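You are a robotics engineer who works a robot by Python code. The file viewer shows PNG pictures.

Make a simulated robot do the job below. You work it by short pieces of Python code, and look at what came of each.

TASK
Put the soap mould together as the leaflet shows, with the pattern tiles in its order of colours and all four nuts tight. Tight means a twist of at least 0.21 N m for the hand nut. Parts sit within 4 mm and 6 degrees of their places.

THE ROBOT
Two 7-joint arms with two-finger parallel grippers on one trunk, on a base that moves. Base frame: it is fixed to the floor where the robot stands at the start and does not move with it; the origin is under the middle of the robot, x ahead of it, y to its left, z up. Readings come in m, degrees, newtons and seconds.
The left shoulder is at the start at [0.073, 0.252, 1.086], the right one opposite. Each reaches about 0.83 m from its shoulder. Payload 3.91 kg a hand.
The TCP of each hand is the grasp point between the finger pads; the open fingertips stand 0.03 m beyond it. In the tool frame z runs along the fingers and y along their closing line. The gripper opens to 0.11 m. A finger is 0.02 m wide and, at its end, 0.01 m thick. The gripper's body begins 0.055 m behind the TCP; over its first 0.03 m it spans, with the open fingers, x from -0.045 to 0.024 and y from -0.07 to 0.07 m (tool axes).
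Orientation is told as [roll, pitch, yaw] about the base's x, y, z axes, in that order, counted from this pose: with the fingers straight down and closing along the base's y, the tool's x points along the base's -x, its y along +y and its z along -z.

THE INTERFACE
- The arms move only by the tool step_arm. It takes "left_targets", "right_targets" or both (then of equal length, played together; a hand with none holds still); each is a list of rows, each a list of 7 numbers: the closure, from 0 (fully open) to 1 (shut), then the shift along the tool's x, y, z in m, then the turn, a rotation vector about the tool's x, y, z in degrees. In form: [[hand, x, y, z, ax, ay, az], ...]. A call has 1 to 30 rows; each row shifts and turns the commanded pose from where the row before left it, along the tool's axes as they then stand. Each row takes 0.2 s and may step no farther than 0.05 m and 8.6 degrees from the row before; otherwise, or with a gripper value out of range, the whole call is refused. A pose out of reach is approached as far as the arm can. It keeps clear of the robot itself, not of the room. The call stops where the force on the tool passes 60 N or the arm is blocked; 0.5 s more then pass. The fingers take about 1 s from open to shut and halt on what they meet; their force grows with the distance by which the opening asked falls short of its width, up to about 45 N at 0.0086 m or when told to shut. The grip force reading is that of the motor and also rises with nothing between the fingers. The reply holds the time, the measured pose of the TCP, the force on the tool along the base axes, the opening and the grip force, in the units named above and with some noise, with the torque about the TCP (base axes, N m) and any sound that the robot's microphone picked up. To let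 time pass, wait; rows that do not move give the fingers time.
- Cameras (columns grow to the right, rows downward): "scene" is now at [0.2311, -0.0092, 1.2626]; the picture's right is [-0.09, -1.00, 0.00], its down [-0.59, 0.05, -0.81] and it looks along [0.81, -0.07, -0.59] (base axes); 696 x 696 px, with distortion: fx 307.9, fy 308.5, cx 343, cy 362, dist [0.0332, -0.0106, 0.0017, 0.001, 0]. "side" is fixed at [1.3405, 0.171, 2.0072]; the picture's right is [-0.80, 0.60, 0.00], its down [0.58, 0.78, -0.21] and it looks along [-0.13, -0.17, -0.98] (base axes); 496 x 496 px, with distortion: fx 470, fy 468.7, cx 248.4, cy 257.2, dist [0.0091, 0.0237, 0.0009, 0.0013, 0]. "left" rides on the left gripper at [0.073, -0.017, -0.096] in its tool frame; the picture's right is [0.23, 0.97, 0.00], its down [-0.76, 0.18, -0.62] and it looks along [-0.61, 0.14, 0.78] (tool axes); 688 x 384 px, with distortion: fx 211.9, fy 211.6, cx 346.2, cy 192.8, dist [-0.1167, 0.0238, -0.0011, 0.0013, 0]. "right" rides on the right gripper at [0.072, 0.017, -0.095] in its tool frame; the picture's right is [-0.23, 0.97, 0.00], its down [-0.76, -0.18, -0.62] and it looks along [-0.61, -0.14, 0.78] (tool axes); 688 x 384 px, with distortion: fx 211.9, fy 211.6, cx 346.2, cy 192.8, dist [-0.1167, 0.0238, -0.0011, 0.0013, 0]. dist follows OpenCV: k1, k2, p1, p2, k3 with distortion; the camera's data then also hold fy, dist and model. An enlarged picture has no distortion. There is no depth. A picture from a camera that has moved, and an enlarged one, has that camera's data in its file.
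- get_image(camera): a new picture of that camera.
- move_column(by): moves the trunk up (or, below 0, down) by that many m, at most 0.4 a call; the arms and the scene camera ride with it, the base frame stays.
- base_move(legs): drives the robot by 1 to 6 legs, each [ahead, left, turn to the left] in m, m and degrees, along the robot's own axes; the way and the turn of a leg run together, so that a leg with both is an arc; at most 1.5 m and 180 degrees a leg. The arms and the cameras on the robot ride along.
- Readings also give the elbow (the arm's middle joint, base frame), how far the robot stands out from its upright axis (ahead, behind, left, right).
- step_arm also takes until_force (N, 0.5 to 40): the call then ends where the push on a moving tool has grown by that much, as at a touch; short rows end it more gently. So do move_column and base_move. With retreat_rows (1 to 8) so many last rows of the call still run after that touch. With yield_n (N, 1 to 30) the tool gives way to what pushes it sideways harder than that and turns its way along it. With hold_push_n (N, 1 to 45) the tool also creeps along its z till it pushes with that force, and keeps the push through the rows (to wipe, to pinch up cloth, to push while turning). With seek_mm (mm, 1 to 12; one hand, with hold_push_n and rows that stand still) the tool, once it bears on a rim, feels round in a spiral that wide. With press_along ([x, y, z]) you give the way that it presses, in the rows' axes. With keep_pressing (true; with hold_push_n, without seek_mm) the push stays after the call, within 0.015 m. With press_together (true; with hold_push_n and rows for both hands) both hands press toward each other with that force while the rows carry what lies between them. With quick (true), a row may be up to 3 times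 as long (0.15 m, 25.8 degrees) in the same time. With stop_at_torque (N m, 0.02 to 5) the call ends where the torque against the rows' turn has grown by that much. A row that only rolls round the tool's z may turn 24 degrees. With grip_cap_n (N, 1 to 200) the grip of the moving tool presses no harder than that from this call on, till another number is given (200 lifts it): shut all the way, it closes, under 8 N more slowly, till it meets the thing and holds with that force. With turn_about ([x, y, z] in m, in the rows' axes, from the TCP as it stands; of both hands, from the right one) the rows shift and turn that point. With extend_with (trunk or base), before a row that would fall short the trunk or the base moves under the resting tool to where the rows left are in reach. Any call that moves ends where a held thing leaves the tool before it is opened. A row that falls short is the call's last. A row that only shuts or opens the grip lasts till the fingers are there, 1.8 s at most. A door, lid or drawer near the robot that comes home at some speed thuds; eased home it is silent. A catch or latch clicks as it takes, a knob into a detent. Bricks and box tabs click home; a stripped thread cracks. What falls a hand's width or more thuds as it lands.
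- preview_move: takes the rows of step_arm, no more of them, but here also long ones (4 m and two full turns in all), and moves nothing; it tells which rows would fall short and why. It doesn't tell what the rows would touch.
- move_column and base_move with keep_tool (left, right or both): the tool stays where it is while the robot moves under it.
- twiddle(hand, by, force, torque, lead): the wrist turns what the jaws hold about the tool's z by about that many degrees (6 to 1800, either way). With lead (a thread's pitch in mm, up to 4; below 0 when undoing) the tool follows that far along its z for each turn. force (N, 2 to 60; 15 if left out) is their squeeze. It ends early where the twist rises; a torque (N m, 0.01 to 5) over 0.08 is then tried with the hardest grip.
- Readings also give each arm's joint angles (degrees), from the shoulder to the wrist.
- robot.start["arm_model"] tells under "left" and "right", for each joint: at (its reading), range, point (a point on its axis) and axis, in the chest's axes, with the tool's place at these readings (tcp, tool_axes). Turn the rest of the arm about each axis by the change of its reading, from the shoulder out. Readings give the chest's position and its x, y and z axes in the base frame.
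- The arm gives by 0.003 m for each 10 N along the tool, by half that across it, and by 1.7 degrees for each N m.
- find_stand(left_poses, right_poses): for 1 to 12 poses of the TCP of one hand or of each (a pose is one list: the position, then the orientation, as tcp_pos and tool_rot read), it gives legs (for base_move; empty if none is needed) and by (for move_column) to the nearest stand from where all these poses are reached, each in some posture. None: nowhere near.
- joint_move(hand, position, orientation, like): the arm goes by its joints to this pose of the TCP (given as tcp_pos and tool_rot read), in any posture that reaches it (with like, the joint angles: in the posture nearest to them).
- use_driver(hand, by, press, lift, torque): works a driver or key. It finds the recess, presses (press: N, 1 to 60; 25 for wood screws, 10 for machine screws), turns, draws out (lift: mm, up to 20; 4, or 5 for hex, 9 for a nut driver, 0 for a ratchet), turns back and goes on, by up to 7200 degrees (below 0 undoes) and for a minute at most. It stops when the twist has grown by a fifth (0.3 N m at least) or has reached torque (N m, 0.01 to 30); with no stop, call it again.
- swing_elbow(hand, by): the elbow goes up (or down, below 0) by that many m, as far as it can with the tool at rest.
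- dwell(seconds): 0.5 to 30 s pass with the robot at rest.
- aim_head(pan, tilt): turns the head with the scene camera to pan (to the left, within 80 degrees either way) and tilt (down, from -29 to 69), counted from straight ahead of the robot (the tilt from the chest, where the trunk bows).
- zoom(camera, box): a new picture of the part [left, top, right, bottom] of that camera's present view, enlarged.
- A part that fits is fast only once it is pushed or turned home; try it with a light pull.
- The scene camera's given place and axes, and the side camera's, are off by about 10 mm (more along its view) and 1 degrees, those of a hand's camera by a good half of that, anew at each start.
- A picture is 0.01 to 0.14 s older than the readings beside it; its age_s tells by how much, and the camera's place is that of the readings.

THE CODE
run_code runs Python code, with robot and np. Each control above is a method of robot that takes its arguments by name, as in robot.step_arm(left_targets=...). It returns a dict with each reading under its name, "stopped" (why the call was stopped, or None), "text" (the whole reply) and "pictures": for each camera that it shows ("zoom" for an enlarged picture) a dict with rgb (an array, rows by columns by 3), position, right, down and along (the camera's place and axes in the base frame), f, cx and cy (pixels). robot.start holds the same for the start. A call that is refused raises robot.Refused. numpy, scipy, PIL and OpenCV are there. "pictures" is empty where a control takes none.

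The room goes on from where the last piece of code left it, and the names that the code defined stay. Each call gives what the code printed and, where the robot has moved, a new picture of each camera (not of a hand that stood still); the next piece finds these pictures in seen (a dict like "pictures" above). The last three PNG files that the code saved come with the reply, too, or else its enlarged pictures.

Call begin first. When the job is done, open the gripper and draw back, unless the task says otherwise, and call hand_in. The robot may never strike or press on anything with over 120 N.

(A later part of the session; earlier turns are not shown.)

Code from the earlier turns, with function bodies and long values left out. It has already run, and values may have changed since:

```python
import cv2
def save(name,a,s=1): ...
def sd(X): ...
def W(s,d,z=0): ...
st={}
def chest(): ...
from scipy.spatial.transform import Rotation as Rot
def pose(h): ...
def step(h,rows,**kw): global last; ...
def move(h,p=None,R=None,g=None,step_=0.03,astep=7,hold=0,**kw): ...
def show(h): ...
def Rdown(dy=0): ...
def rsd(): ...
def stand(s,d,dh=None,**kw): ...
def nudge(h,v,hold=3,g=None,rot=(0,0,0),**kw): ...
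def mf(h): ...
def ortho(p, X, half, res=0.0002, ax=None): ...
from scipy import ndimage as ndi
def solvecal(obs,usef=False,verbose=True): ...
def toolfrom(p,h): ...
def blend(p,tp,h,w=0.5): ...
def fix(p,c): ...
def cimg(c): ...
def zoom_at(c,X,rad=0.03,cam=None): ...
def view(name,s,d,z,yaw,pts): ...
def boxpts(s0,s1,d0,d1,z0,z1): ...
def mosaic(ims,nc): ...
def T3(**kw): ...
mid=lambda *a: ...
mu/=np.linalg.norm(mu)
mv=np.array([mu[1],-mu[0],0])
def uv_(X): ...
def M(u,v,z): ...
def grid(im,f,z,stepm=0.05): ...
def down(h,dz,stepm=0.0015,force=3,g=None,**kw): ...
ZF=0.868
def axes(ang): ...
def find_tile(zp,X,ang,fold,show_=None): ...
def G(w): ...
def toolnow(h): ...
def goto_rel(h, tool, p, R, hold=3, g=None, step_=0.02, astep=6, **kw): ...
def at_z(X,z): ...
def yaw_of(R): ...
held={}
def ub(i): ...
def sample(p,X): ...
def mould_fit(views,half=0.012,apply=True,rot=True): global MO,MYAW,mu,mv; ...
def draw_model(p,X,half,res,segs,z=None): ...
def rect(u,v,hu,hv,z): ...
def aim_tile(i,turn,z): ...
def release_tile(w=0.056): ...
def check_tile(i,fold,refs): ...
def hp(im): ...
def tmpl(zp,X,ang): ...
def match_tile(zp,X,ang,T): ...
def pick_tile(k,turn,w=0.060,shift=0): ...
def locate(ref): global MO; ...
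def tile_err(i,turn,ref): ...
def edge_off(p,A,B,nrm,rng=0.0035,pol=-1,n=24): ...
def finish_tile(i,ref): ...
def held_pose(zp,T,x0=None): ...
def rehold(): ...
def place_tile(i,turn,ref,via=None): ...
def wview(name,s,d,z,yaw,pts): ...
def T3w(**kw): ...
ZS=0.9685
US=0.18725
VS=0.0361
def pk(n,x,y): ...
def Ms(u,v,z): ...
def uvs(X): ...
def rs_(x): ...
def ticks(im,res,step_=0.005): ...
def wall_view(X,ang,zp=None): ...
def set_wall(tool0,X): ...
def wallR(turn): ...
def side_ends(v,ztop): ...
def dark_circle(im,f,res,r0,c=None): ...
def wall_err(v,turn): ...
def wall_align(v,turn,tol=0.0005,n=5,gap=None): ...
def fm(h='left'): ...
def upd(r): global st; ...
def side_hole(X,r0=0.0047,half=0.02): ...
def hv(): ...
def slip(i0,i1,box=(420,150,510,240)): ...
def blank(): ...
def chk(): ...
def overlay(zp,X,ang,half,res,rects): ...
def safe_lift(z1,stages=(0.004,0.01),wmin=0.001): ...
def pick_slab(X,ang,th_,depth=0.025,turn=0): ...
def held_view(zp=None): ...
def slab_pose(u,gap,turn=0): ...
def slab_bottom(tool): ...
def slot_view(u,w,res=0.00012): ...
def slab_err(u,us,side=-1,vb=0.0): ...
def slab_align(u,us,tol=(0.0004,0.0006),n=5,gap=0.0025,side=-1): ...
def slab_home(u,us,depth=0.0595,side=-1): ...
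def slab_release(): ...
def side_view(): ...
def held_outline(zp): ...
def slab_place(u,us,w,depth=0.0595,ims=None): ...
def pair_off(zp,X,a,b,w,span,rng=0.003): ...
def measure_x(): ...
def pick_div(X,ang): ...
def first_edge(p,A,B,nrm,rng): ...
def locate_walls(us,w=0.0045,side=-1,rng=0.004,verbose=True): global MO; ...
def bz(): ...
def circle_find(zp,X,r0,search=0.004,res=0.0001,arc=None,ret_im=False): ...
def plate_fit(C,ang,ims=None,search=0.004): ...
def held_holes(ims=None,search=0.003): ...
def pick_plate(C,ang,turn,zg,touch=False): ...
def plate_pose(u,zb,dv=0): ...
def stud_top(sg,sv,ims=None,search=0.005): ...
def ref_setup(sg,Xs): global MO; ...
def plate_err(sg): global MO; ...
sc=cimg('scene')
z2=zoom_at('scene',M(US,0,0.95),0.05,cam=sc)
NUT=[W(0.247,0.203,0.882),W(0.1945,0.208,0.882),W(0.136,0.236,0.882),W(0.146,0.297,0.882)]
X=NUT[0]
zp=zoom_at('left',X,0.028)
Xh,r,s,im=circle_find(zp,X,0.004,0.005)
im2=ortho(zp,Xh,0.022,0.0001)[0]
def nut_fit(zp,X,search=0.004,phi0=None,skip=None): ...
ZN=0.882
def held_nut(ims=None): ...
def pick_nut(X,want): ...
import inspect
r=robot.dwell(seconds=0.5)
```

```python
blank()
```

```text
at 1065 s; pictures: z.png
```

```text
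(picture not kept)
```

```python
move('left',at_z(pose('left')[0],1.04),step_=0.012,hold=2); show('left')
stand(0.56,-0.315)
print(sd(M(-US,VS,ZS)),sd(M(-US,-VS,ZS)),sd(M(US,VS,ZS)))
ims=[]; held_nut(ims); save('a.png',mosaic(ims,1))
```

```text
left sdz [0.2448 0.2051 1.0411] rot [0.1, 0.1, 0.7] F [0.1, -0.3, 1.1] M [-0.01, -0.02, 0.03] open 0.0317 gf 26.0 elb [0.5443 0.2404 1.1585] q [109.6, 43.8, -73.8, 96.0, -91.4, 103.7, -6.5]
stand [  0.5576  -0.3162 -50.7405] None t 1.4
[0.7157 0.3703 0.9685] [0.7212 0.2984 0.9685] [1.0891 0.3991 0.9685]
nut in hand [ 0.7   1.   16.77] k 1.01 0.323
at 1069 s; pictures: scene, right, left, side, a.png
```

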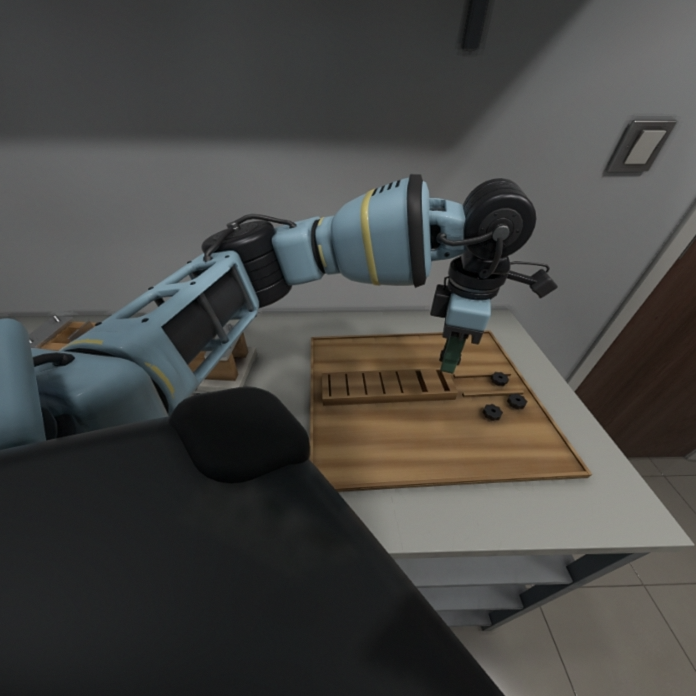

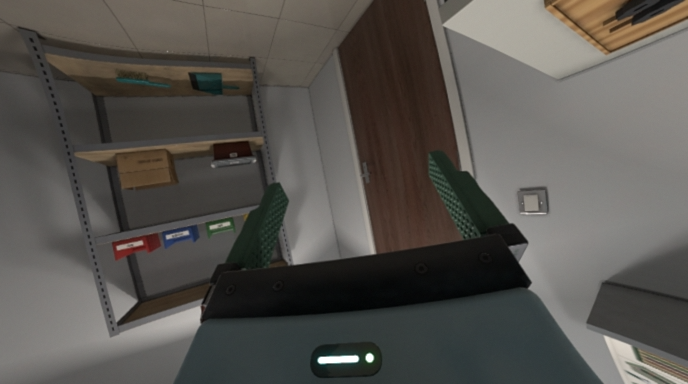

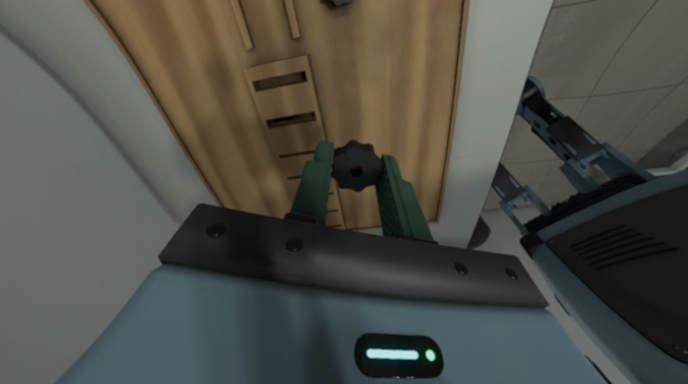

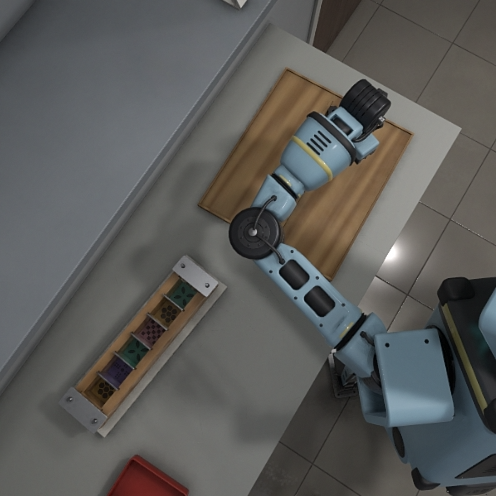

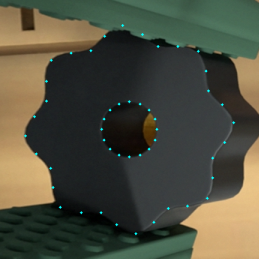

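```python
X=M(-US,VS,ZS)
R=Rdown(90); move('left',at_z(X,1.05)-R[:,0]*0.02,R,step_=0.025,astep=6,hold=3); show('left')
ims=[]; Xa,zpa=stud_top(-1,1,ims,search=0.007); Xa2,zpa2=stud_top(-1,-1,ims,search=0.007)
save('a.png',mosaic(ims,2))
```

```text
left sdz [0.733  0.3704 1.0497] rot [-0.2, 0.1, 19.1] F [0.2, 1.2, 0.1] M [0.02, 0.01, -0.01] open 0.0317 gf 25.9 elb [0.9295 0.1354 1.1887] q [102.6, 105.1, -69.8, 98.7, -85.8, 98.6, -45.2]
stud -1 1 [-4.82  0.34  0.  ] 3.38 0.29
stud -1 -1 [-4.22  5.55  0.  ] 3.38 0.25
at 1074 s; pictures: scene, left, side, a.png
```

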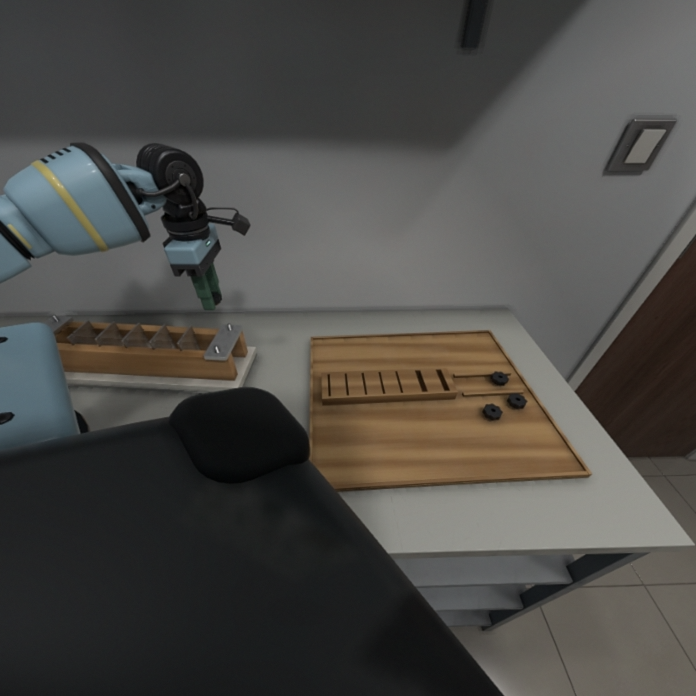

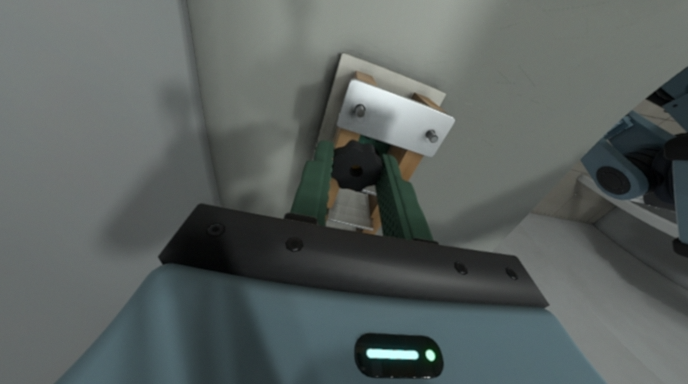

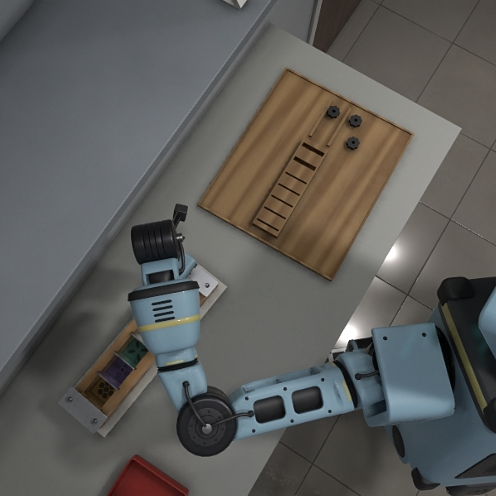

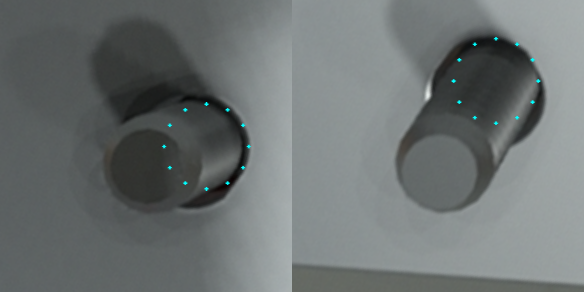

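```python
def top_find(zp,X,r0=0.00295,search=0.005,res=0.00008):
    half=r0*1.7+search; im,f=ortho(zp,X,half,res); g=np.log(cv2.GaussianBlur(im.astype(np.float32).sum(2),(0,0),1.5)+10)
    gx,gy=cv2.Sobel(g,cv2.CV_32F,1,0)/8,cv2.Sobel(g,cv2.CV_32F,0,1)/8; n=g.shape[0]; c0_=(n-1)/2; rp=r0/res
    an=np.linspace(0,2*np.pi,64,endpoint=False); ca,sa=np.cos(an),np.sin(an)
    ri=int(rp*0.82); yy,xx=np.mgrid[-ri:ri+1,-ri:ri+1]; K=((xx**2+yy**2)<=ri*ri).astype(np.float32); K/=K.sum()
    m1=cv2.filter2D(g.astype(np.float64),-1,K.astype(np.float64)); m2=cv2.filter2D(g.astype(np.float64)**2,-1,K.astype(np.float64)); SD=np.sqrt(np.maximum(m2-m1*m1,0))
    def score(cx,cy,r):
        xs,ys=cx[...,None]+r*ca,cy[...,None]+r*sa; a=ndi.map_coordinates(gx,[ys,xs],order=1); b=ndi.map_coordinates(gy,[ys,xs],order=1)
        v=np.maximum(np.abs(a*ca+b*sa)-np.abs(-a*sa+b*ca),0); return np.sqrt(v).mean(-1)-1.5*np.maximum(ndi.map_coordinates(SD,[cy,cx],order=1)-0.015,0)
    s=np.arange(-search/res,search/res+.1,1.5); CX,CY=np.meshgrid(c0_+s,c0_+s); best=(-9,)
    for r in (rp*0.97,rp,rp*1.03):
        S_=score(CX,CY,r); k=np.unravel_index(np.argmax(S_),S_.shape)
        if S_[k]>best[0]: best=(S_[k],CX[k],CY[k],r)
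    s=np.arange(-2,2.1,0.5); CX,CY=np.meshgrid(best[1]+s,best[2]+s)
    for r in best[3]+np.arange(-1.5,1.6,0.5):
        S_=score(CX,CY,r); k=np.unravel_index(np.argmax(S_),S_.shape)
        if S_[k]>best[0]: best=(S_[k],CX[k],CY[k],r)
    im=np.ascontiguousarray(np.clip(im*1.5,0,255).astype(np.uint8))
    for t in np.linspace(0,2*np.pi,12,endpoint=False): cv2.circle(im,(int((best[1]+best[3]*np.cos(t))*16),int((best[2]+best[3]*np.sin(t))*16)),20,(0,255,255),-1,cv2.LINE_AA,4)
    return f(best[1],best[2]),best[3]*res,float(best[0]),im
def stud(X,ims=None,search=0.004,zp=None):
    zp=zp or zoom_at('left',X,0.015); Xh,r,s,im=top_find(zp,X,search=search)
    if ims is not None: ims.append(cv2.resize(im,(280,280),interpolation=cv2.INTER_AREA))
    print('stud',(uv_(Xh)*1000).round(2),'moved',((uv_(Xh)-uv_(X))*1000).round(2)[:2],round(r*1000,2),round(s,3)); return Xh,zp
ims=[]; Xa,_=stud(M(-US,VS,ZS),ims,0.007,zpa); Xb,_=stud(M(-US,-VS,ZS),ims,0.007,zpa2)
obs=[(zpa,Xa)]
for yw in (180,262):
    R=Rdown(yw); move('left',at_z(Xa,1.03)-R[:,0]*0.025,R,step_=0.02,astep=8,hold=3); show('left')
    X_,zp=stud(Xa,ims); obs.append((zp,X_))
held_nut(ims); ims[-1]=cv2.resize(ims[-1],(280,280))
save('a.png',mosaic(ims,5))
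```

```text
stud [-187.4    34.48  968.5 ] moved [-0.15 -1.62] 2.95 0.135
stud [-187.48  -38.27  968.5 ] moved [-0.23 -2.17] 3.08 0.22
left sdz [0.7159 0.3465 1.031 ] rot [-0.2, -0.1, 109.8] F [-0.4, 0.2, 0.9] M [0.0, -0.03, -0.03] open 0.0317 gf 25.4 elb [0.9316 0.1292 1.1947] q [100.6, 106.5, -71.6, 105.4, -84.9, 94.9, 50.7]
stud [-187.95   33.86  968.5 ] moved [-0.55 -0.62] 2.9 0.41
left sdz [0.6924 0.3631 1.0296] rot [-0.1, 0.0, -168.6] F [-0.5, -0.5, 0.0] M [-0.05, 0.03, 0.0] open 0.0317 gf 26.2 elb [0.9112 0.1511 1.1836] q [100.1, 101.4, -69.7, 101.6, -85.8, 96.1, 133.6]
stud [-186.73   34.16  968.5 ] moved [ 0.67 -0.32] 2.91 0.28
nut in hand [ 0.44  1.05 16.77] k 1.01 0.309
at 1080 s; pictures: scene, left, side, a.png
```

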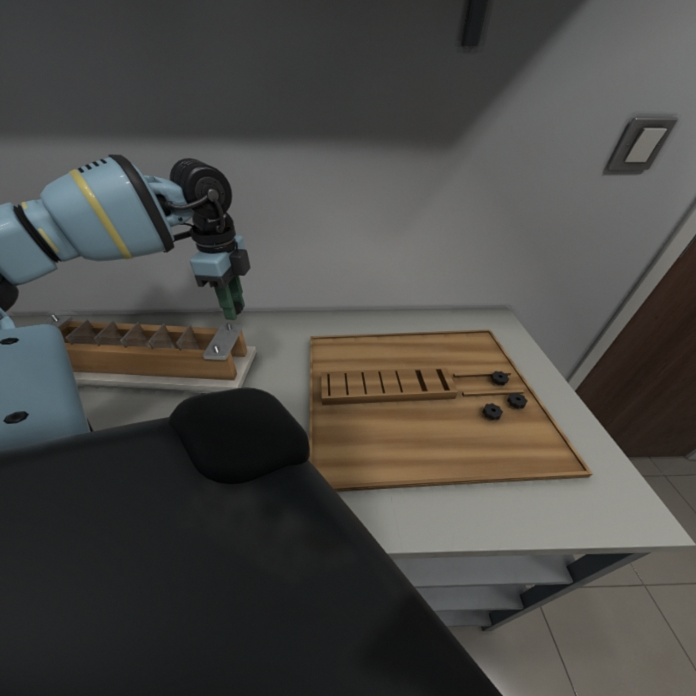

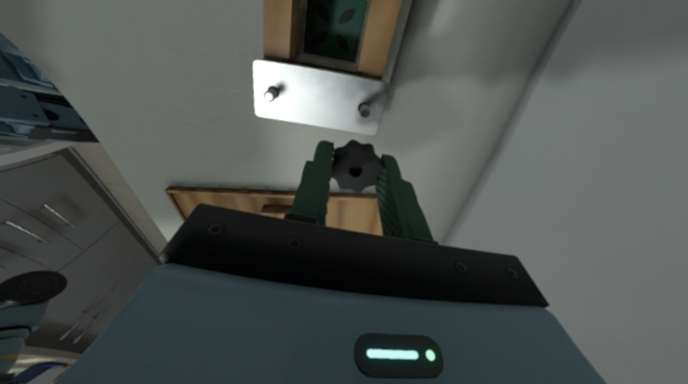

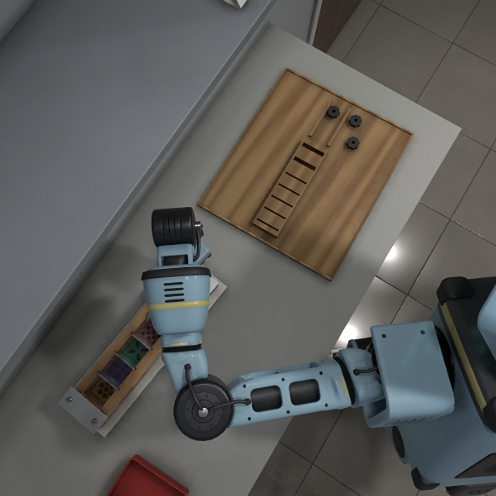

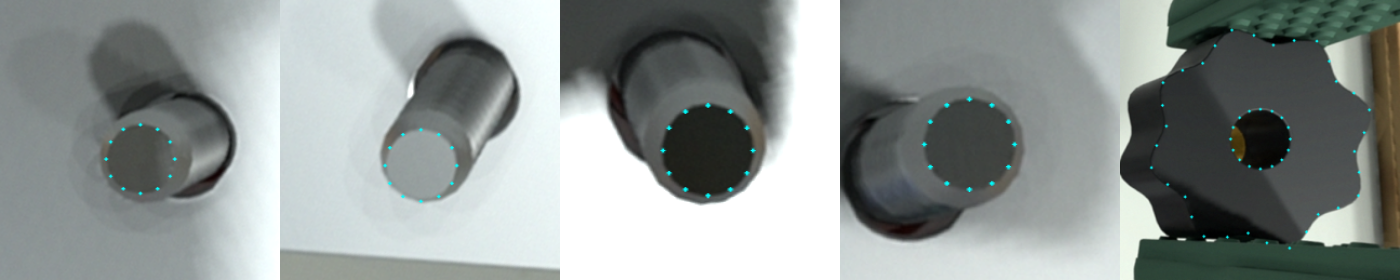

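```python
held['x'],held['y']=0.00055,0.0010
def nut_over(X,yw,ims):
    h='left'; R=Rdown(yw); off=np.array([held['x'],held['y'],0]); zh=ZS-held['top']+held['h']+0.005
    move(h,at_z(X,zh)-R@off-R[:,0]*0.025,R,step_=0.008,astep=8,hold=4)
    for it in range(3):
        X,zp=stud(X,ims if it==0 else None,0.003); pp,RR=zp['tool']; q=RR.T@(X-pp); tl=np.degrees(Rot.from_matrix(R@RR.T).as_rotvec())
        print('  stud in tool',(q*1000).round(2),'tilt',tl.round(2))
        e=at_z(X,zh)-R@off-R[:,0]*0.025-pp
        if np.linalg.norm(e[:2])<0.0006 and np.abs(tl[:2]).max()<0.35: break
        if it<2: goto_rel(h,zp['tool'],pp+e,R,hold=4)
    goto_rel(h,zp['tool'],at_z(X,zh)-R@off,R,hold=4,step_=0.007)
    pp,RR=toolnow(h); print('  left over',((X-pp-RR@np.array([held['x'],held['y'],0.035]))*1000).round(2))
    return X
ims=[]; Xs=nut_over(np.mean([o[1] for o in obs],0),262,ims)
F0=mf('left'); print(F0)
hit=down('left',0.012,0.0008,2.5); nudge('left',[0,0,0],hold=3); show('left'); print(hit,fm(), 'nut bottom',pose('left')[0][2]+held['top']-held['h'])
held_nut(ims); ims[-1]=cv2.resize(ims[-1],(280,280)); save('a.png',mosaic(ims,2))
```

```text
stud [-187.26   34.74  968.5 ] moved [0.1  0.57] 2.91 0.396
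  stud in tool [26.21  0.63 35.75] tilt [ 0.02 -0.09 -0.31]
stud [-186.22   34.51  968.5 ] moved [ 1.04 -0.23] 2.9 0.395
  stud in tool [26.46  1.35 35.18] tilt [-0.08 -0.17  0.14]
stud [-187.48   34.58  968.5 ] moved [-1.26  0.07] 2.9 0.345
  stud in tool [25.29  0.47 36.31] tilt [-0.06 -0.16  0.18]
  left over [-1.37 -0.53 -1.52]
[-0.01 -0.04 -0.16]
STOP: stopped in row 8 (left hand): the force on the tool changed by as much as was asked; the commanded pose now lies on the row's line, as far along as the tool got
left sdz [0.7157 0.3681 1.0009] rot [0.4, -0.1, -168.1] F [-0.4, 0.3, -0.5] M [-0.01, 0.01, 0.02] open 0.0317 gf 26.1 elb [0.924  0.1406 1.1914] q [96.9, 104.6, -73.1, 101.0, -86.0, 89.3, 130.2]
True (array([-0. , -0.3,  0.2]), array([-0.01, -0.01,  0.02])) nut bottom 0.9701336719749944
nut in hand [ 0.46  1.09 16.77] k 1.01 0.314
at 1088 s; pictures: scene, left, side, a.png
```

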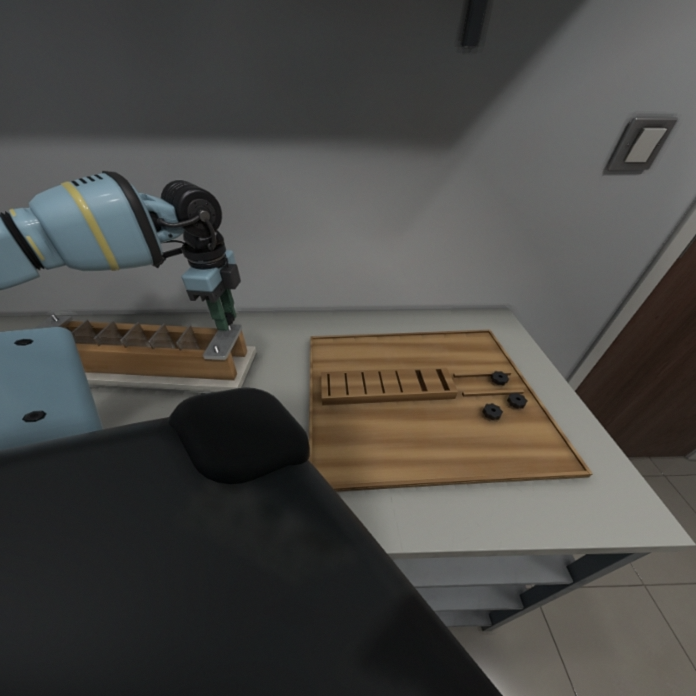

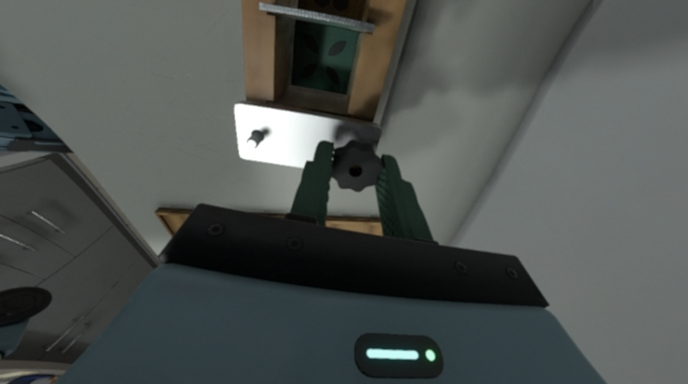

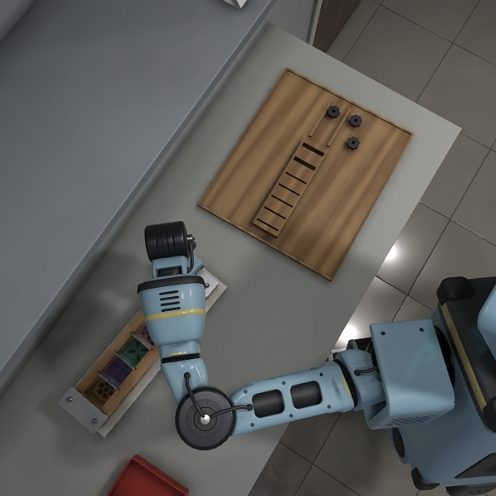

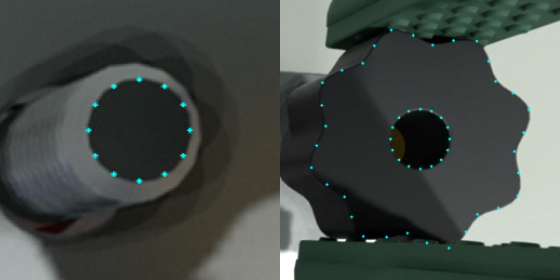

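```python
def nut_err(sg,sv,ims=None,search=0.004):
    pp,RR=pose('left'); Xn=pp+RR@np.array([held['x'],held['y'],0.031]); Xo=at_z(Xn,ZS)-sv*2*VS*mv
    Xo,zp=stud(Xo,ims,search); pp,RR=zp['tool']; Xn=pp+RR@np.array([held['x'],held['y'],-held['top']+held['h']]); e=Xo+sv*2*VS*mv-Xn
    print('  stud - nut (u,v,z) mm',(np.array([e@mu,e@mv,e[2]])*1000).round(2),'tilt',np.degrees(RR[:2,2]).round(2)); return e
ims=[]
for i in range(3): e=nut_err(-1,1,ims)
save('a.png',mosaic(ims,3))
z=zoom_at('scene',pose('left')[0]+[0,0,-0.03],0.04); save('b.png',z['rgb'])
z=zoom_at('left',pose('left')[0]+[0,0,-0.03],0.04); save('c.png',z['rgb'])
```

```text
stud [-186.84  -38.19  968.5 ] moved [ 0.18 -1.04] 3.08 0.392
  stud - nut (u,v,z) mm [-1.12 -0.46 -1.77] tilt [-0.   -0.39]
stud [-186.84  -38.19  968.5 ] moved [ 0.18 -1.04] 3.08 0.394
  stud - nut (u,v,z) mm [-1.12 -0.46 -1.77] tilt [-0.   -0.39]
stud [-186.84  -38.19  968.5 ] moved [ 0.18 -1.04] 3.08 0.395
  stud - nut (u,v,z) mm [-1.12 -0.46 -1.77] tilt [-0.   -0.39]
at 1088 s; pictures: a.png, b.png, c.png
```

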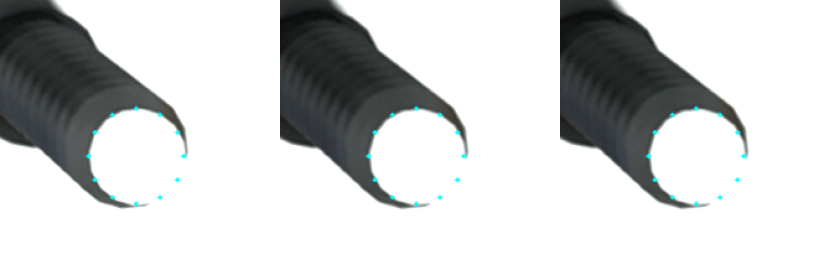

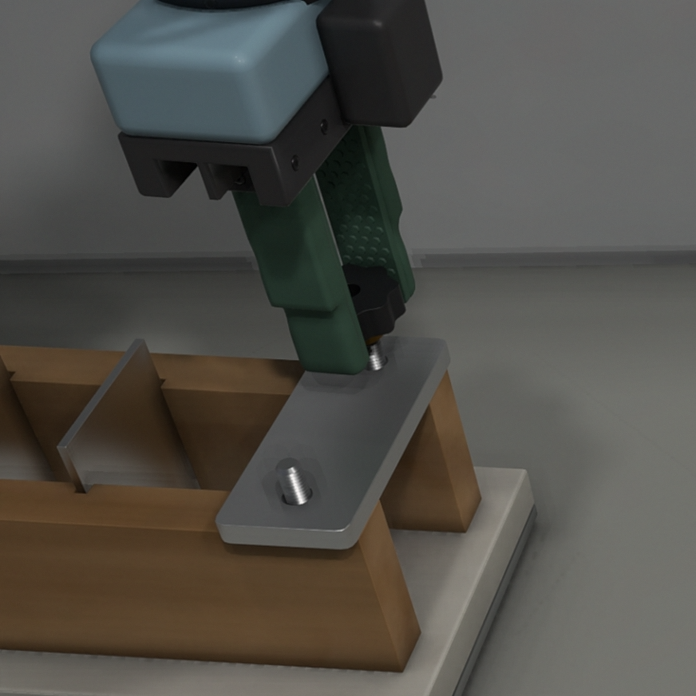

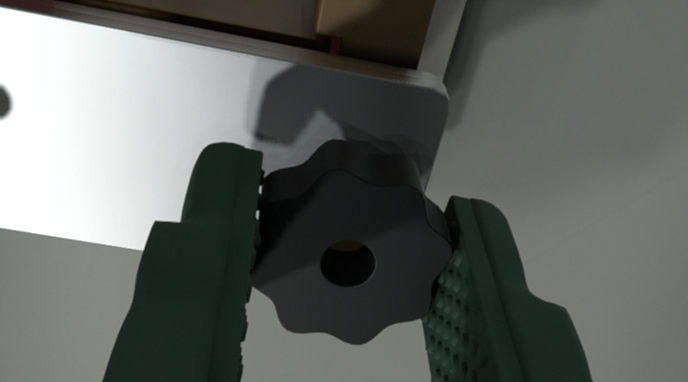

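```python
nudge('left',at_z(e,0.002),hold=4); e=nut_err(-1,1)
if np.hypot(e[0],e[1])>0.0005: nudge('left',at_z(e,0)*0.9,hold=4); e=nut_err(-1,1)
hit=down('left',0.008,0.0005,3); nudge('left',[0,0,0],hold=3); show('left'); print(hit,fm()); e=nut_err(-1,1)
z=zoom_at('scene',pose('left')[0]+[0,0,-0.03],0.04); save('b.png',z['rgb'])
```

```text
stud [-187.51  -38.17  968.5 ] moved [ 0.65 -2.16] 3.08 0.409
  stud - nut (u,v,z) mm [ 0.37 -0.64 -4.24] tilt [ 0.03 -0.38]
stud [-187.44  -37.36  968.5 ] moved [ 0.69 -0.12] 3.04 0.406
  stud - nut (u,v,z) mm [ 0.65  0.68 -3.58] tilt [ 0.03 -0.5 ]
STOP: stopped in row 8 (left hand): the force on the tool changed by as much as was asked; the commanded pose now lies on the row's line, as far along as the tool got
left sdz [0.7142 0.3664 1.0016] rot [0.5, -0.1, -168.1] F [1.4, -1.9, 0.9] M [-0.01, -0.01, 0.03] open 0.0317 gf 26.0 elb [0.9223 0.1363 1.1894] q [96.7, 104.6, -73.0, 101.5, -86.0, 89.1, 130.6]
True (array([0. , 1.9, 0.8]), array([-0.01,  0.01,  0.03]))
stud [-187.72  -38.22  968.5 ] moved [0.85 0.43] 3.08 0.401
  stud - nut (u,v,z) mm [ 0.6   0.35 -1.67] tilt [ 0.07 -0.53]
at 1093 s; pictures: scene, side, b.png
```

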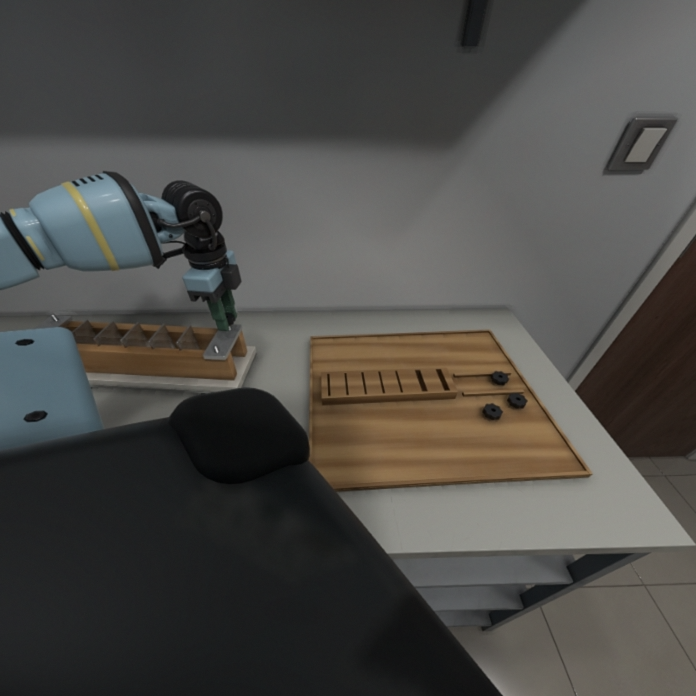

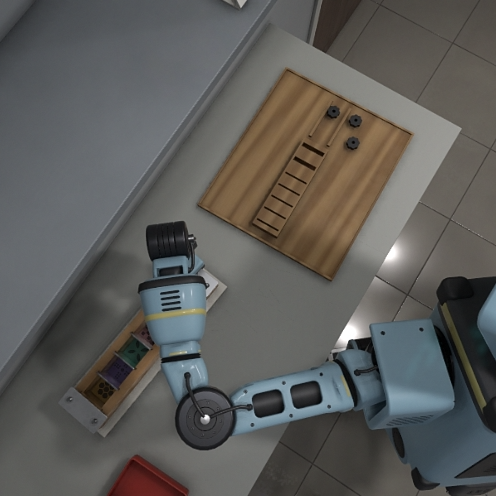

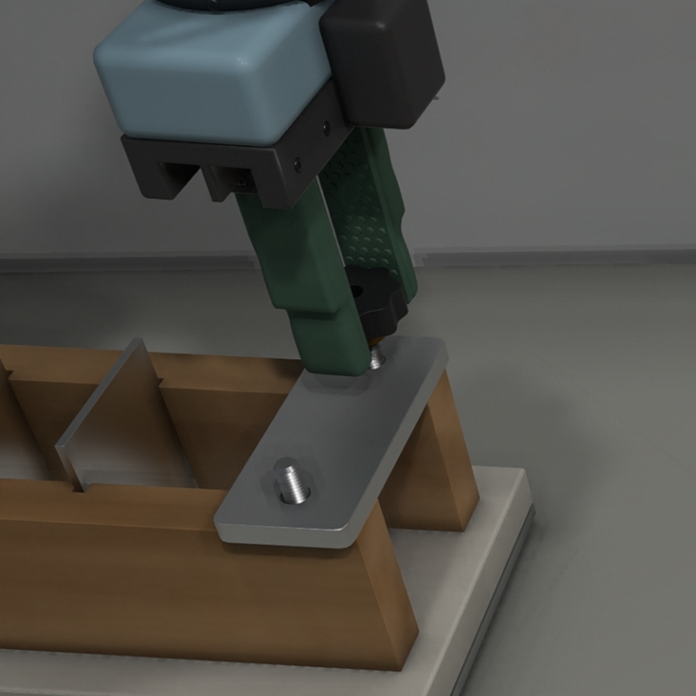

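```python
r=step('left',[[1,0,0,0,0,0,0]]*8,hold_push_n=5,seek_mm=2); print(r['text'][:700]); show('left'); print(fm()); e=nut_err(-1,1)
z=zoom_at('scene',pose('left')[0]+[0,0,-0.03],0.04); save('b.png',z['rgb']); held_nut()
```

```text
STOP: stopped in row 8 (left hand): it sank and bears again, or is held from two sides; the commanded pose is now the measured one
clock: 1096.8
left_tcp_pos: [1.3268, -0.0818, 0.9924]
left_tool_rot: [0.3, 0.3, -168.1]
left_contact_force: [0.1, 0.4, -0.1]
left_mean force: [0.76, -1.56, 2.89]
left_moment: [-0.04, 0.03, 0.01]
left_opening: 0.0317
left_grasp_force: 25.6
left_joint angles: [95.6, 104.2, -73.6, 101.1, -86.4, 87.8, 130.7]
left_elbow: [1.4489, 0.2014, 1.1902]
right_tcp_pos: [0.4723, 0.2572, 1.073]
right_tool_rot: [-0.3, -54.9, -121.3]
right_contact_force: [1.2, -0.3, 0.6]
right_mean force: [-0.15, -0.22, 0.03]
right_moment: [0.01, -0.05, 0.02]
right_opening: 0.1101
right_grasp_force: 0.0
right_joint angles: [50.5, 28.5, -5.9, 143.9, -157.2, 108.9, -152.5]
right_elbow: [0.4943, 0.5356, 0.9146]
left joints allow
left sdz [0.7142 0.3678 0.9924] rot [0.3, 0.3, -168.1] F [0.1, 0.4, -0.1] M [-0.04, 0.03, 0.01] open 0.0317 gf 25.6 elb [0.9239 0.1418 1.1902] q [95.6, 104.2, -73.6, 101.1, -86.4, 87.8, 130.7]
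(array([0.3, 1.7, 2.9]), array([-0.03, -0.04,  0.01]))
stud [-186.75  -37.92  968.5 ] moved [ 1.57 -0.63] 3.08 0.397
  stud - nut (u,v,z) mm [ 0.95 -0.93  7.87] tilt [ 0.38 -0.28]
nut in hand [ 0.62  0.99 16.77] k 1.01 0.32
at 1097 s; pictures: scene, left, side, b.png
```

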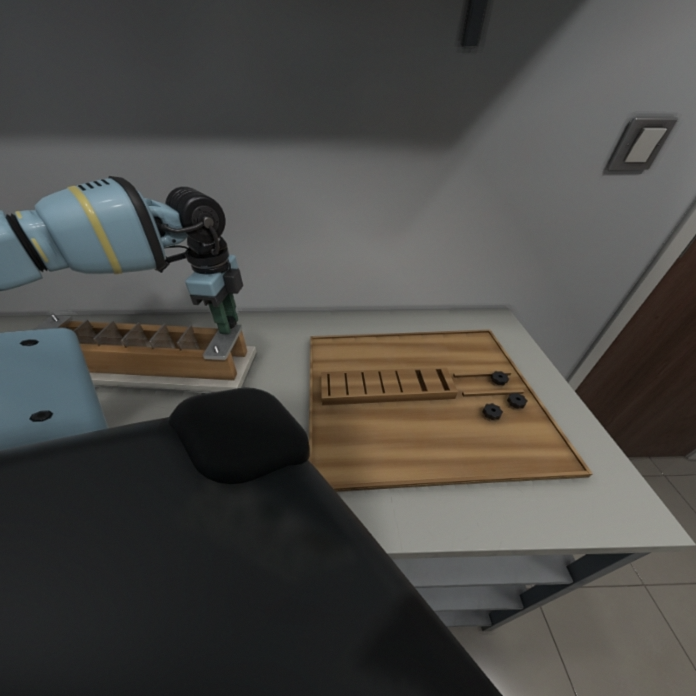

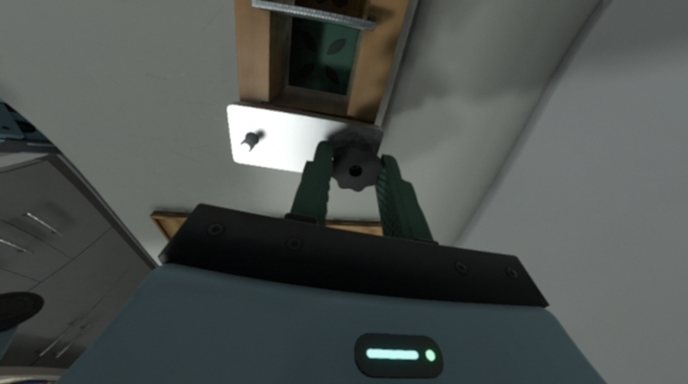

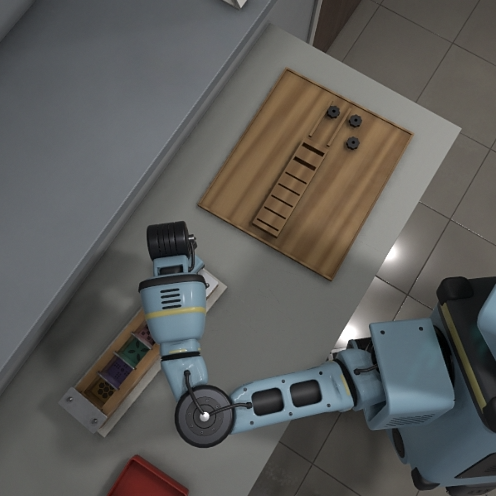

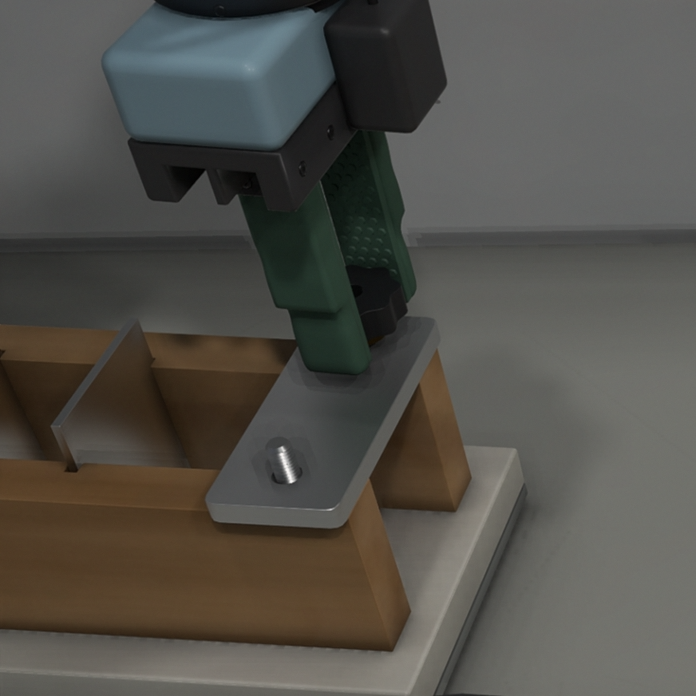

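```python
def rep(tag=''):
    print(tag,'z',round(st['left_tcp_pos'][2],4),'yaw',round(yaw_of(pose('left')[1]),1),'j7',st['left_joint angles'][6],'F,M',fm(),'open',st['left_opening'],st['left_grasp_force'])
for i in range(4):
    r=step('left',[[1,0,0,0,0,0,12]]*6+[[1,0,0,0,0,0,0]]*2,hold_push_n=3,stop_at_torque=0.15,turn_about=[0.0003,0.0004,0]); rep(i)
    if r['stopped'] or np.hypot(*mf('left')[:2])>7: break
e=nut_err(-1,1) if False else None
held_nut()
z=zoom_at('scene',pose('left')[0]+[0,0,-0.03],0.04); save('b.png',z['rgb'])
```

```text
0 z 0.9922 yaw -169.8 j7 58.2 F,M (array([ 1.1, -2.4,  2. ]), array([-0.02, -0.01,  0.03])) open 0.0317 25.5
1 z 0.9913 yaw 118.4 j7 -14.0 F,M (array([ 3. , -4.1,  2.1]), array([ 0.04,  0.01, -0.01])) open 0.0317 25.8
2 z 0.9912 yaw 46.3 j7 -86.0 F,M (array([ 5. , -2.9,  2.2]), array([-0.  , -0.03,  0.02])) open 0.0314 24.9
3 z 0.9902 yaw -25.8 j7 -158.0 F,M (array([3.4, 0.4, 1.8]), array([ 0.11, -0.13,  0.02])) open 0.0314 25.4
nut in hand [ 0.36  1.01 16.77] k 1.01 0.283
at 1104 s; pictures: scene, left, side, b.png
```

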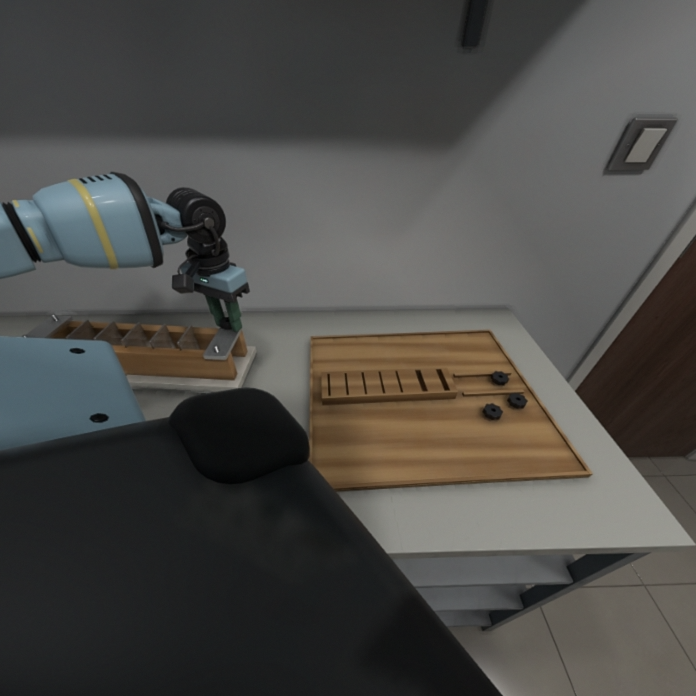

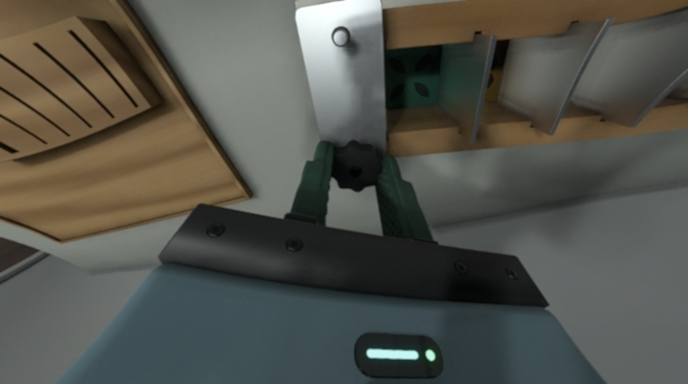

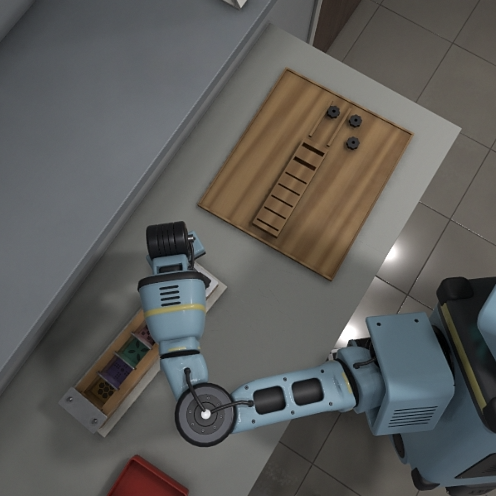

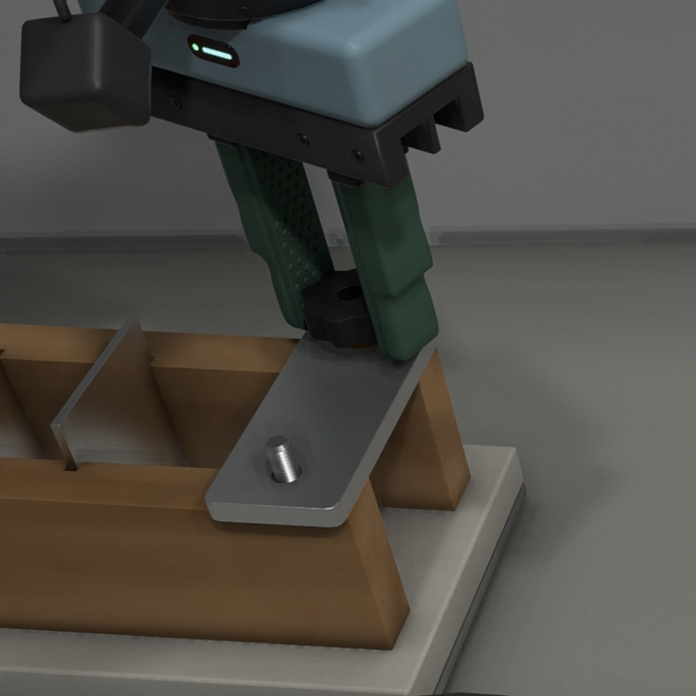

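```python
nudge('left',-mu*0+mu*0.0004,hold=3); rep('centre')
for i in range(3):
    nudge('left',[0,0,0.0008],hold=4); rep('pull')
    if mf('left')[2]<-2.5: break
blank()
```

```text
centre z 0.9902 yaw -25.8 j7 -158.0 F,M (array([ 3.4, -0.2,  2.4]), array([ 0.1 , -0.14,  0.05])) open 0.0314 25.4
pull z 0.9902 yaw -25.8 j7 -158.1 F,M (array([3.3, 0.1, 0.2]), array([ 0.09, -0.14,  0.04])) open 0.0314 25.3
pull z 0.9902 yaw -25.7 j7 -158.1 F,M (array([ 1.4,  0.1, -2. ]), array([0.03, 0.01, 0.04])) open 0.0314 25.3
pull z 0.9902 yaw -25.7 j7 -158.1 F,M (array([-0.4, -0.6, -3. ]), array([ 0.01, -0.02,  0.01])) open 0.0314 25.0
at 1108 s; pictures: scene, side, z.png
```

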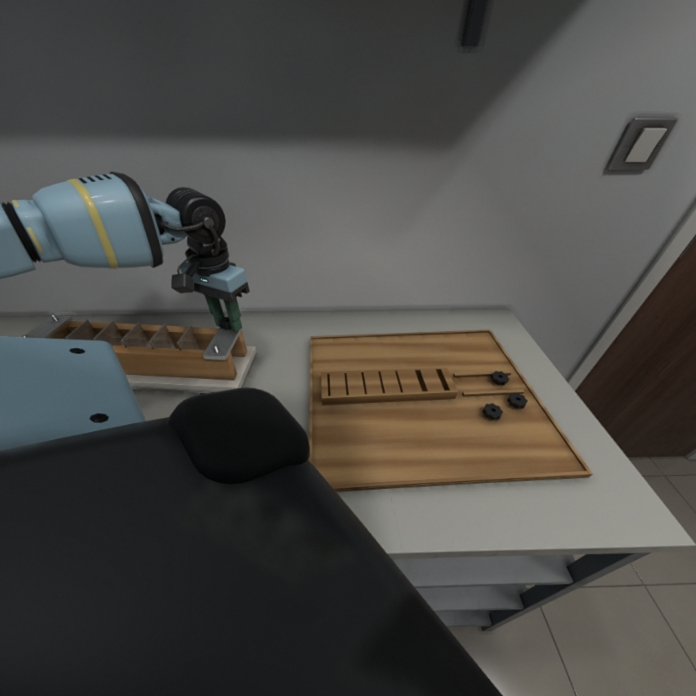

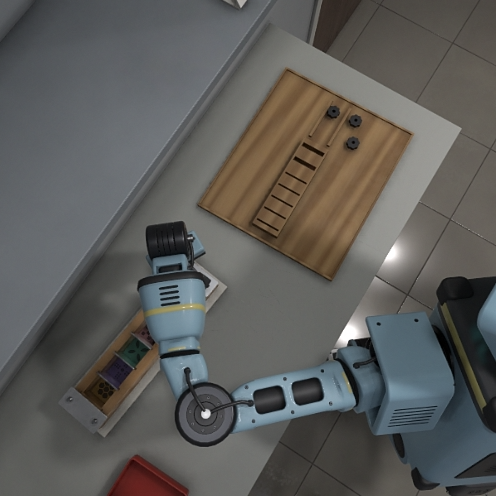

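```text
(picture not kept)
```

```python
nudge('left',[0,0,-0.001],hold=3); rep()
g44=G(0.045)
step('left',[[g44,0,0,0,0,0,0]]*3); rep('open')
nudge('left',[0,0,0.002],hold=2)
step('left',[[g44,0,0,0,0,0,-15]]*12+[[g44,0,0,0,0,0,0]]*3); rep('back')
def centre_on_nut(ztop,ims=None,n=3):
    for it in range(n):
        pp,RR=pose('left'); X=at_z(pp,ztop); zp=zoom_at('left',X,0.026); pp,RR=zp['tool']
        X,phi,k,s,im=nut_fit(zp,X,0.003); q=RR.T@(X-pp); tl=np.degrees(np.cross(RR[:,2],[0,0,-1.])); dphi=(phi+22.5-yaw_of(RR)+22.5)%45-22.5
        print('  nut in tool',(q*1000).round(2),'k',k,'s',round(s,3),'dphi',round(dphi,1),'tilt',tl.round(2)[:2])
        e=RR[:,0]*(q[0]-0.0002)+RR[:,1]*(q[1]-0.0007)
        if (np.linalg.norm(e)<0.0004 and abs(dphi)<2.5 and np.abs(tl).max()<0.4) or it==n-1: break
        nudge('left',at_z(e,0)*0.9-np.cross(np.radians(tl),RR[:,2]*q[2]),rot=tl+np.array([0,0,dphi]),hold=4)
    if ims is not None: ims.append(im)
    return X
ims=[]; Xn=centre_on_nut(0.9902-0.01677,ims); save('a.png',mosaic(ims,1)); show('left')
```

```text
z 0.9902 yaw -25.7 j7 -158.1 F,M (array([-0.2, -0.4, -0.5]), array([ 0.04, -0.04, -0.01])) open 0.0314 25.9
open z 0.9902 yaw -25.7 j7 -158.1 F,M (array([-0.2,  0.1, -0.2]), array([ 0.  , -0.01, -0.03])) open 0.0453 0.1
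back z 0.9937 yaw 154.7 j7 22.0 F,M (array([ 0.1, -0.1,  0.2]), array([ 0.01, -0.02,  0.01])) open 0.0453 0.0
  nut in tool [-1.82  0.67 19.71] k 1.01 s 0.339 dphi -1.6 tilt [0.18 0.29]
  nut in tool [-0.27 -0.18 20.03] k 1.01 s 0.324 dphi 0.1 tilt [0.24 0.34]
  nut in tool [ 0.77  0.75 19.08] k 1.01 s 0.334 dphi 0.0 tilt [-0.04 -0.39]
left sdz [0.7163 0.3684 0.9933] rot [0.5, 0.1, 82.5] F [0.3, -0.8, 0.2] M [0.04, 0.0, -0.03] open 0.0453 gf 0.1 elb [0.9235 0.1386 1.2158] q [78.6, 106.5, -61.2, 100.7, -81.3, 82.9, 19.9]
at 1116 s; pictures: scene, left, side, a.png
```

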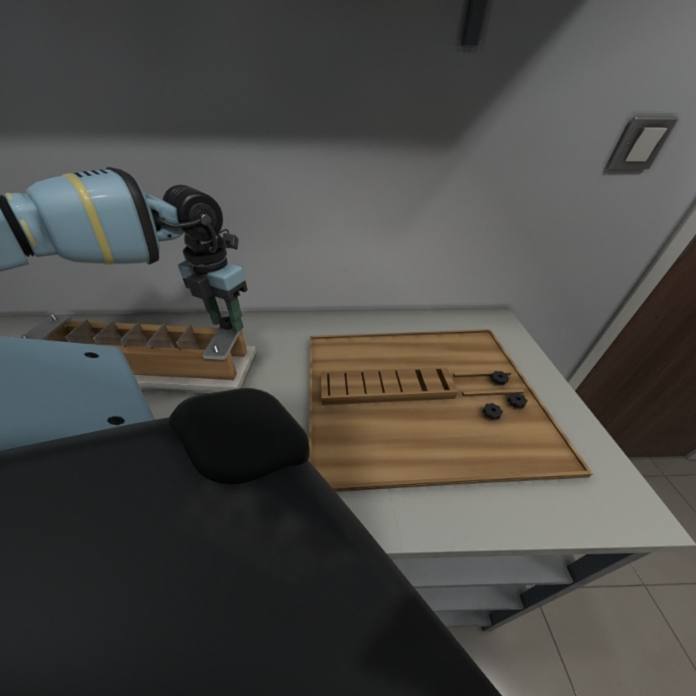

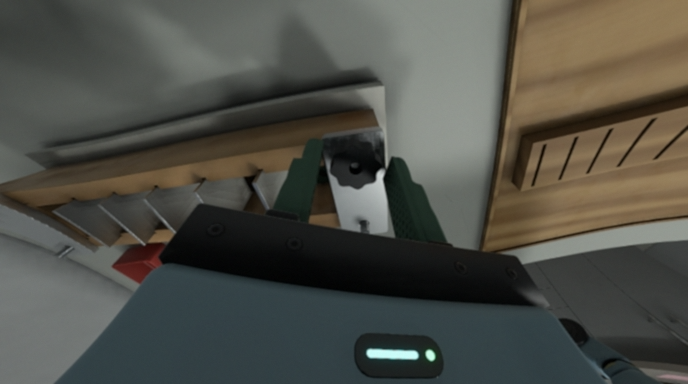

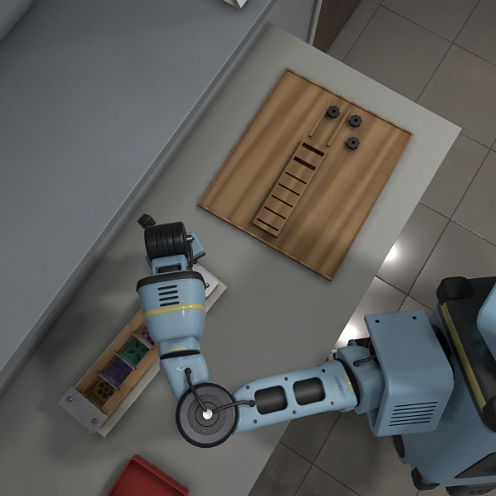

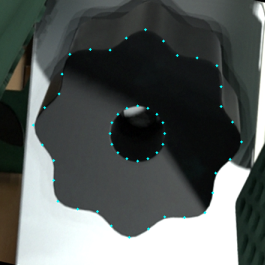

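```python
step('left',[[g44,0,0,0,0,0,0]],grip_cap_n=200)
r=robot.twiddle(hand='left',by=360,force=15,torque=0.3,lead=1.25); upd(r); print(r['text']); show('left')
z=zoom_at('scene',pose('left')[0]+[0,0,-0.03],0.04); save('b.png',z['rgb'])
```

```text
clock: 1144.2
left_tcp_pos: [1.3282, -0.0838, 0.9909]
left_tool_rot: [0.3, 0.0, 82.4]
left_contact_force: [-0.2, 0.6, -0.1]
left_mean force: [0.0, -0.26, 0.04]
left_moment: [-0.02, -0.01, -0.01]
left_opening: 0.0491
left_grasp_force: 0.0
left_joint angles: [47.5, 114.6, -44.3, 100.4, -69.5, 68.8, 16.0]
left_elbow: [1.4225, 0.1954, 1.283]
right_tcp_pos: [0.4725, 0.2572, 1.0704]
right_tool_rot: [-0.3, -54.9, -121.3]
right_contact_force: [0.2, -0.3, -0.2]
right_mean force: [0.17, 0.27, 0.02]
right_moment: [-0.02, -0.02, 0.02]
right_opening: 0.1101
right_grasp_force: 0.1
right_joint angles: [50.8, 28.6, -5.9, 143.9, -157.2, 109.0, -152.5]
right_elbow: [0.4925, 0.5397, 0.9143]
trunk travel left (down, up): [-0.426, 0.088]
robot x, y, heading: [0.9508, 0.5106, -121.2]
stands out: [0.497, 0.28, 0.698, 0.479]
chest position: [0.9346, 0.4781, 1.1725]
chest axes: [[-0.4739, -0.7815, -0.4059], [0.855, -0.5186, 0.0], [-0.2105, -0.347, 0.9139]]
head pan, tilt: [50.0, 41.9]
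stops so far: 1
fingers rolled: 360.0
strokes: 4
left sdz [0.7148 0.3702 0.9909] rot [0.3, 0.0, 82.4] F [-0.2, 0.6, -0.1] M [-0.02, -0.01, -0.01] open 0.0491 gf 0.0 elb [0.8971 0.1386 1.283 ] q [47.5, 114.6, -44.3, 100.4, -69.5, 68.8, 16.0]
at 1144 s; pictures: scene, left, side, b.png
```

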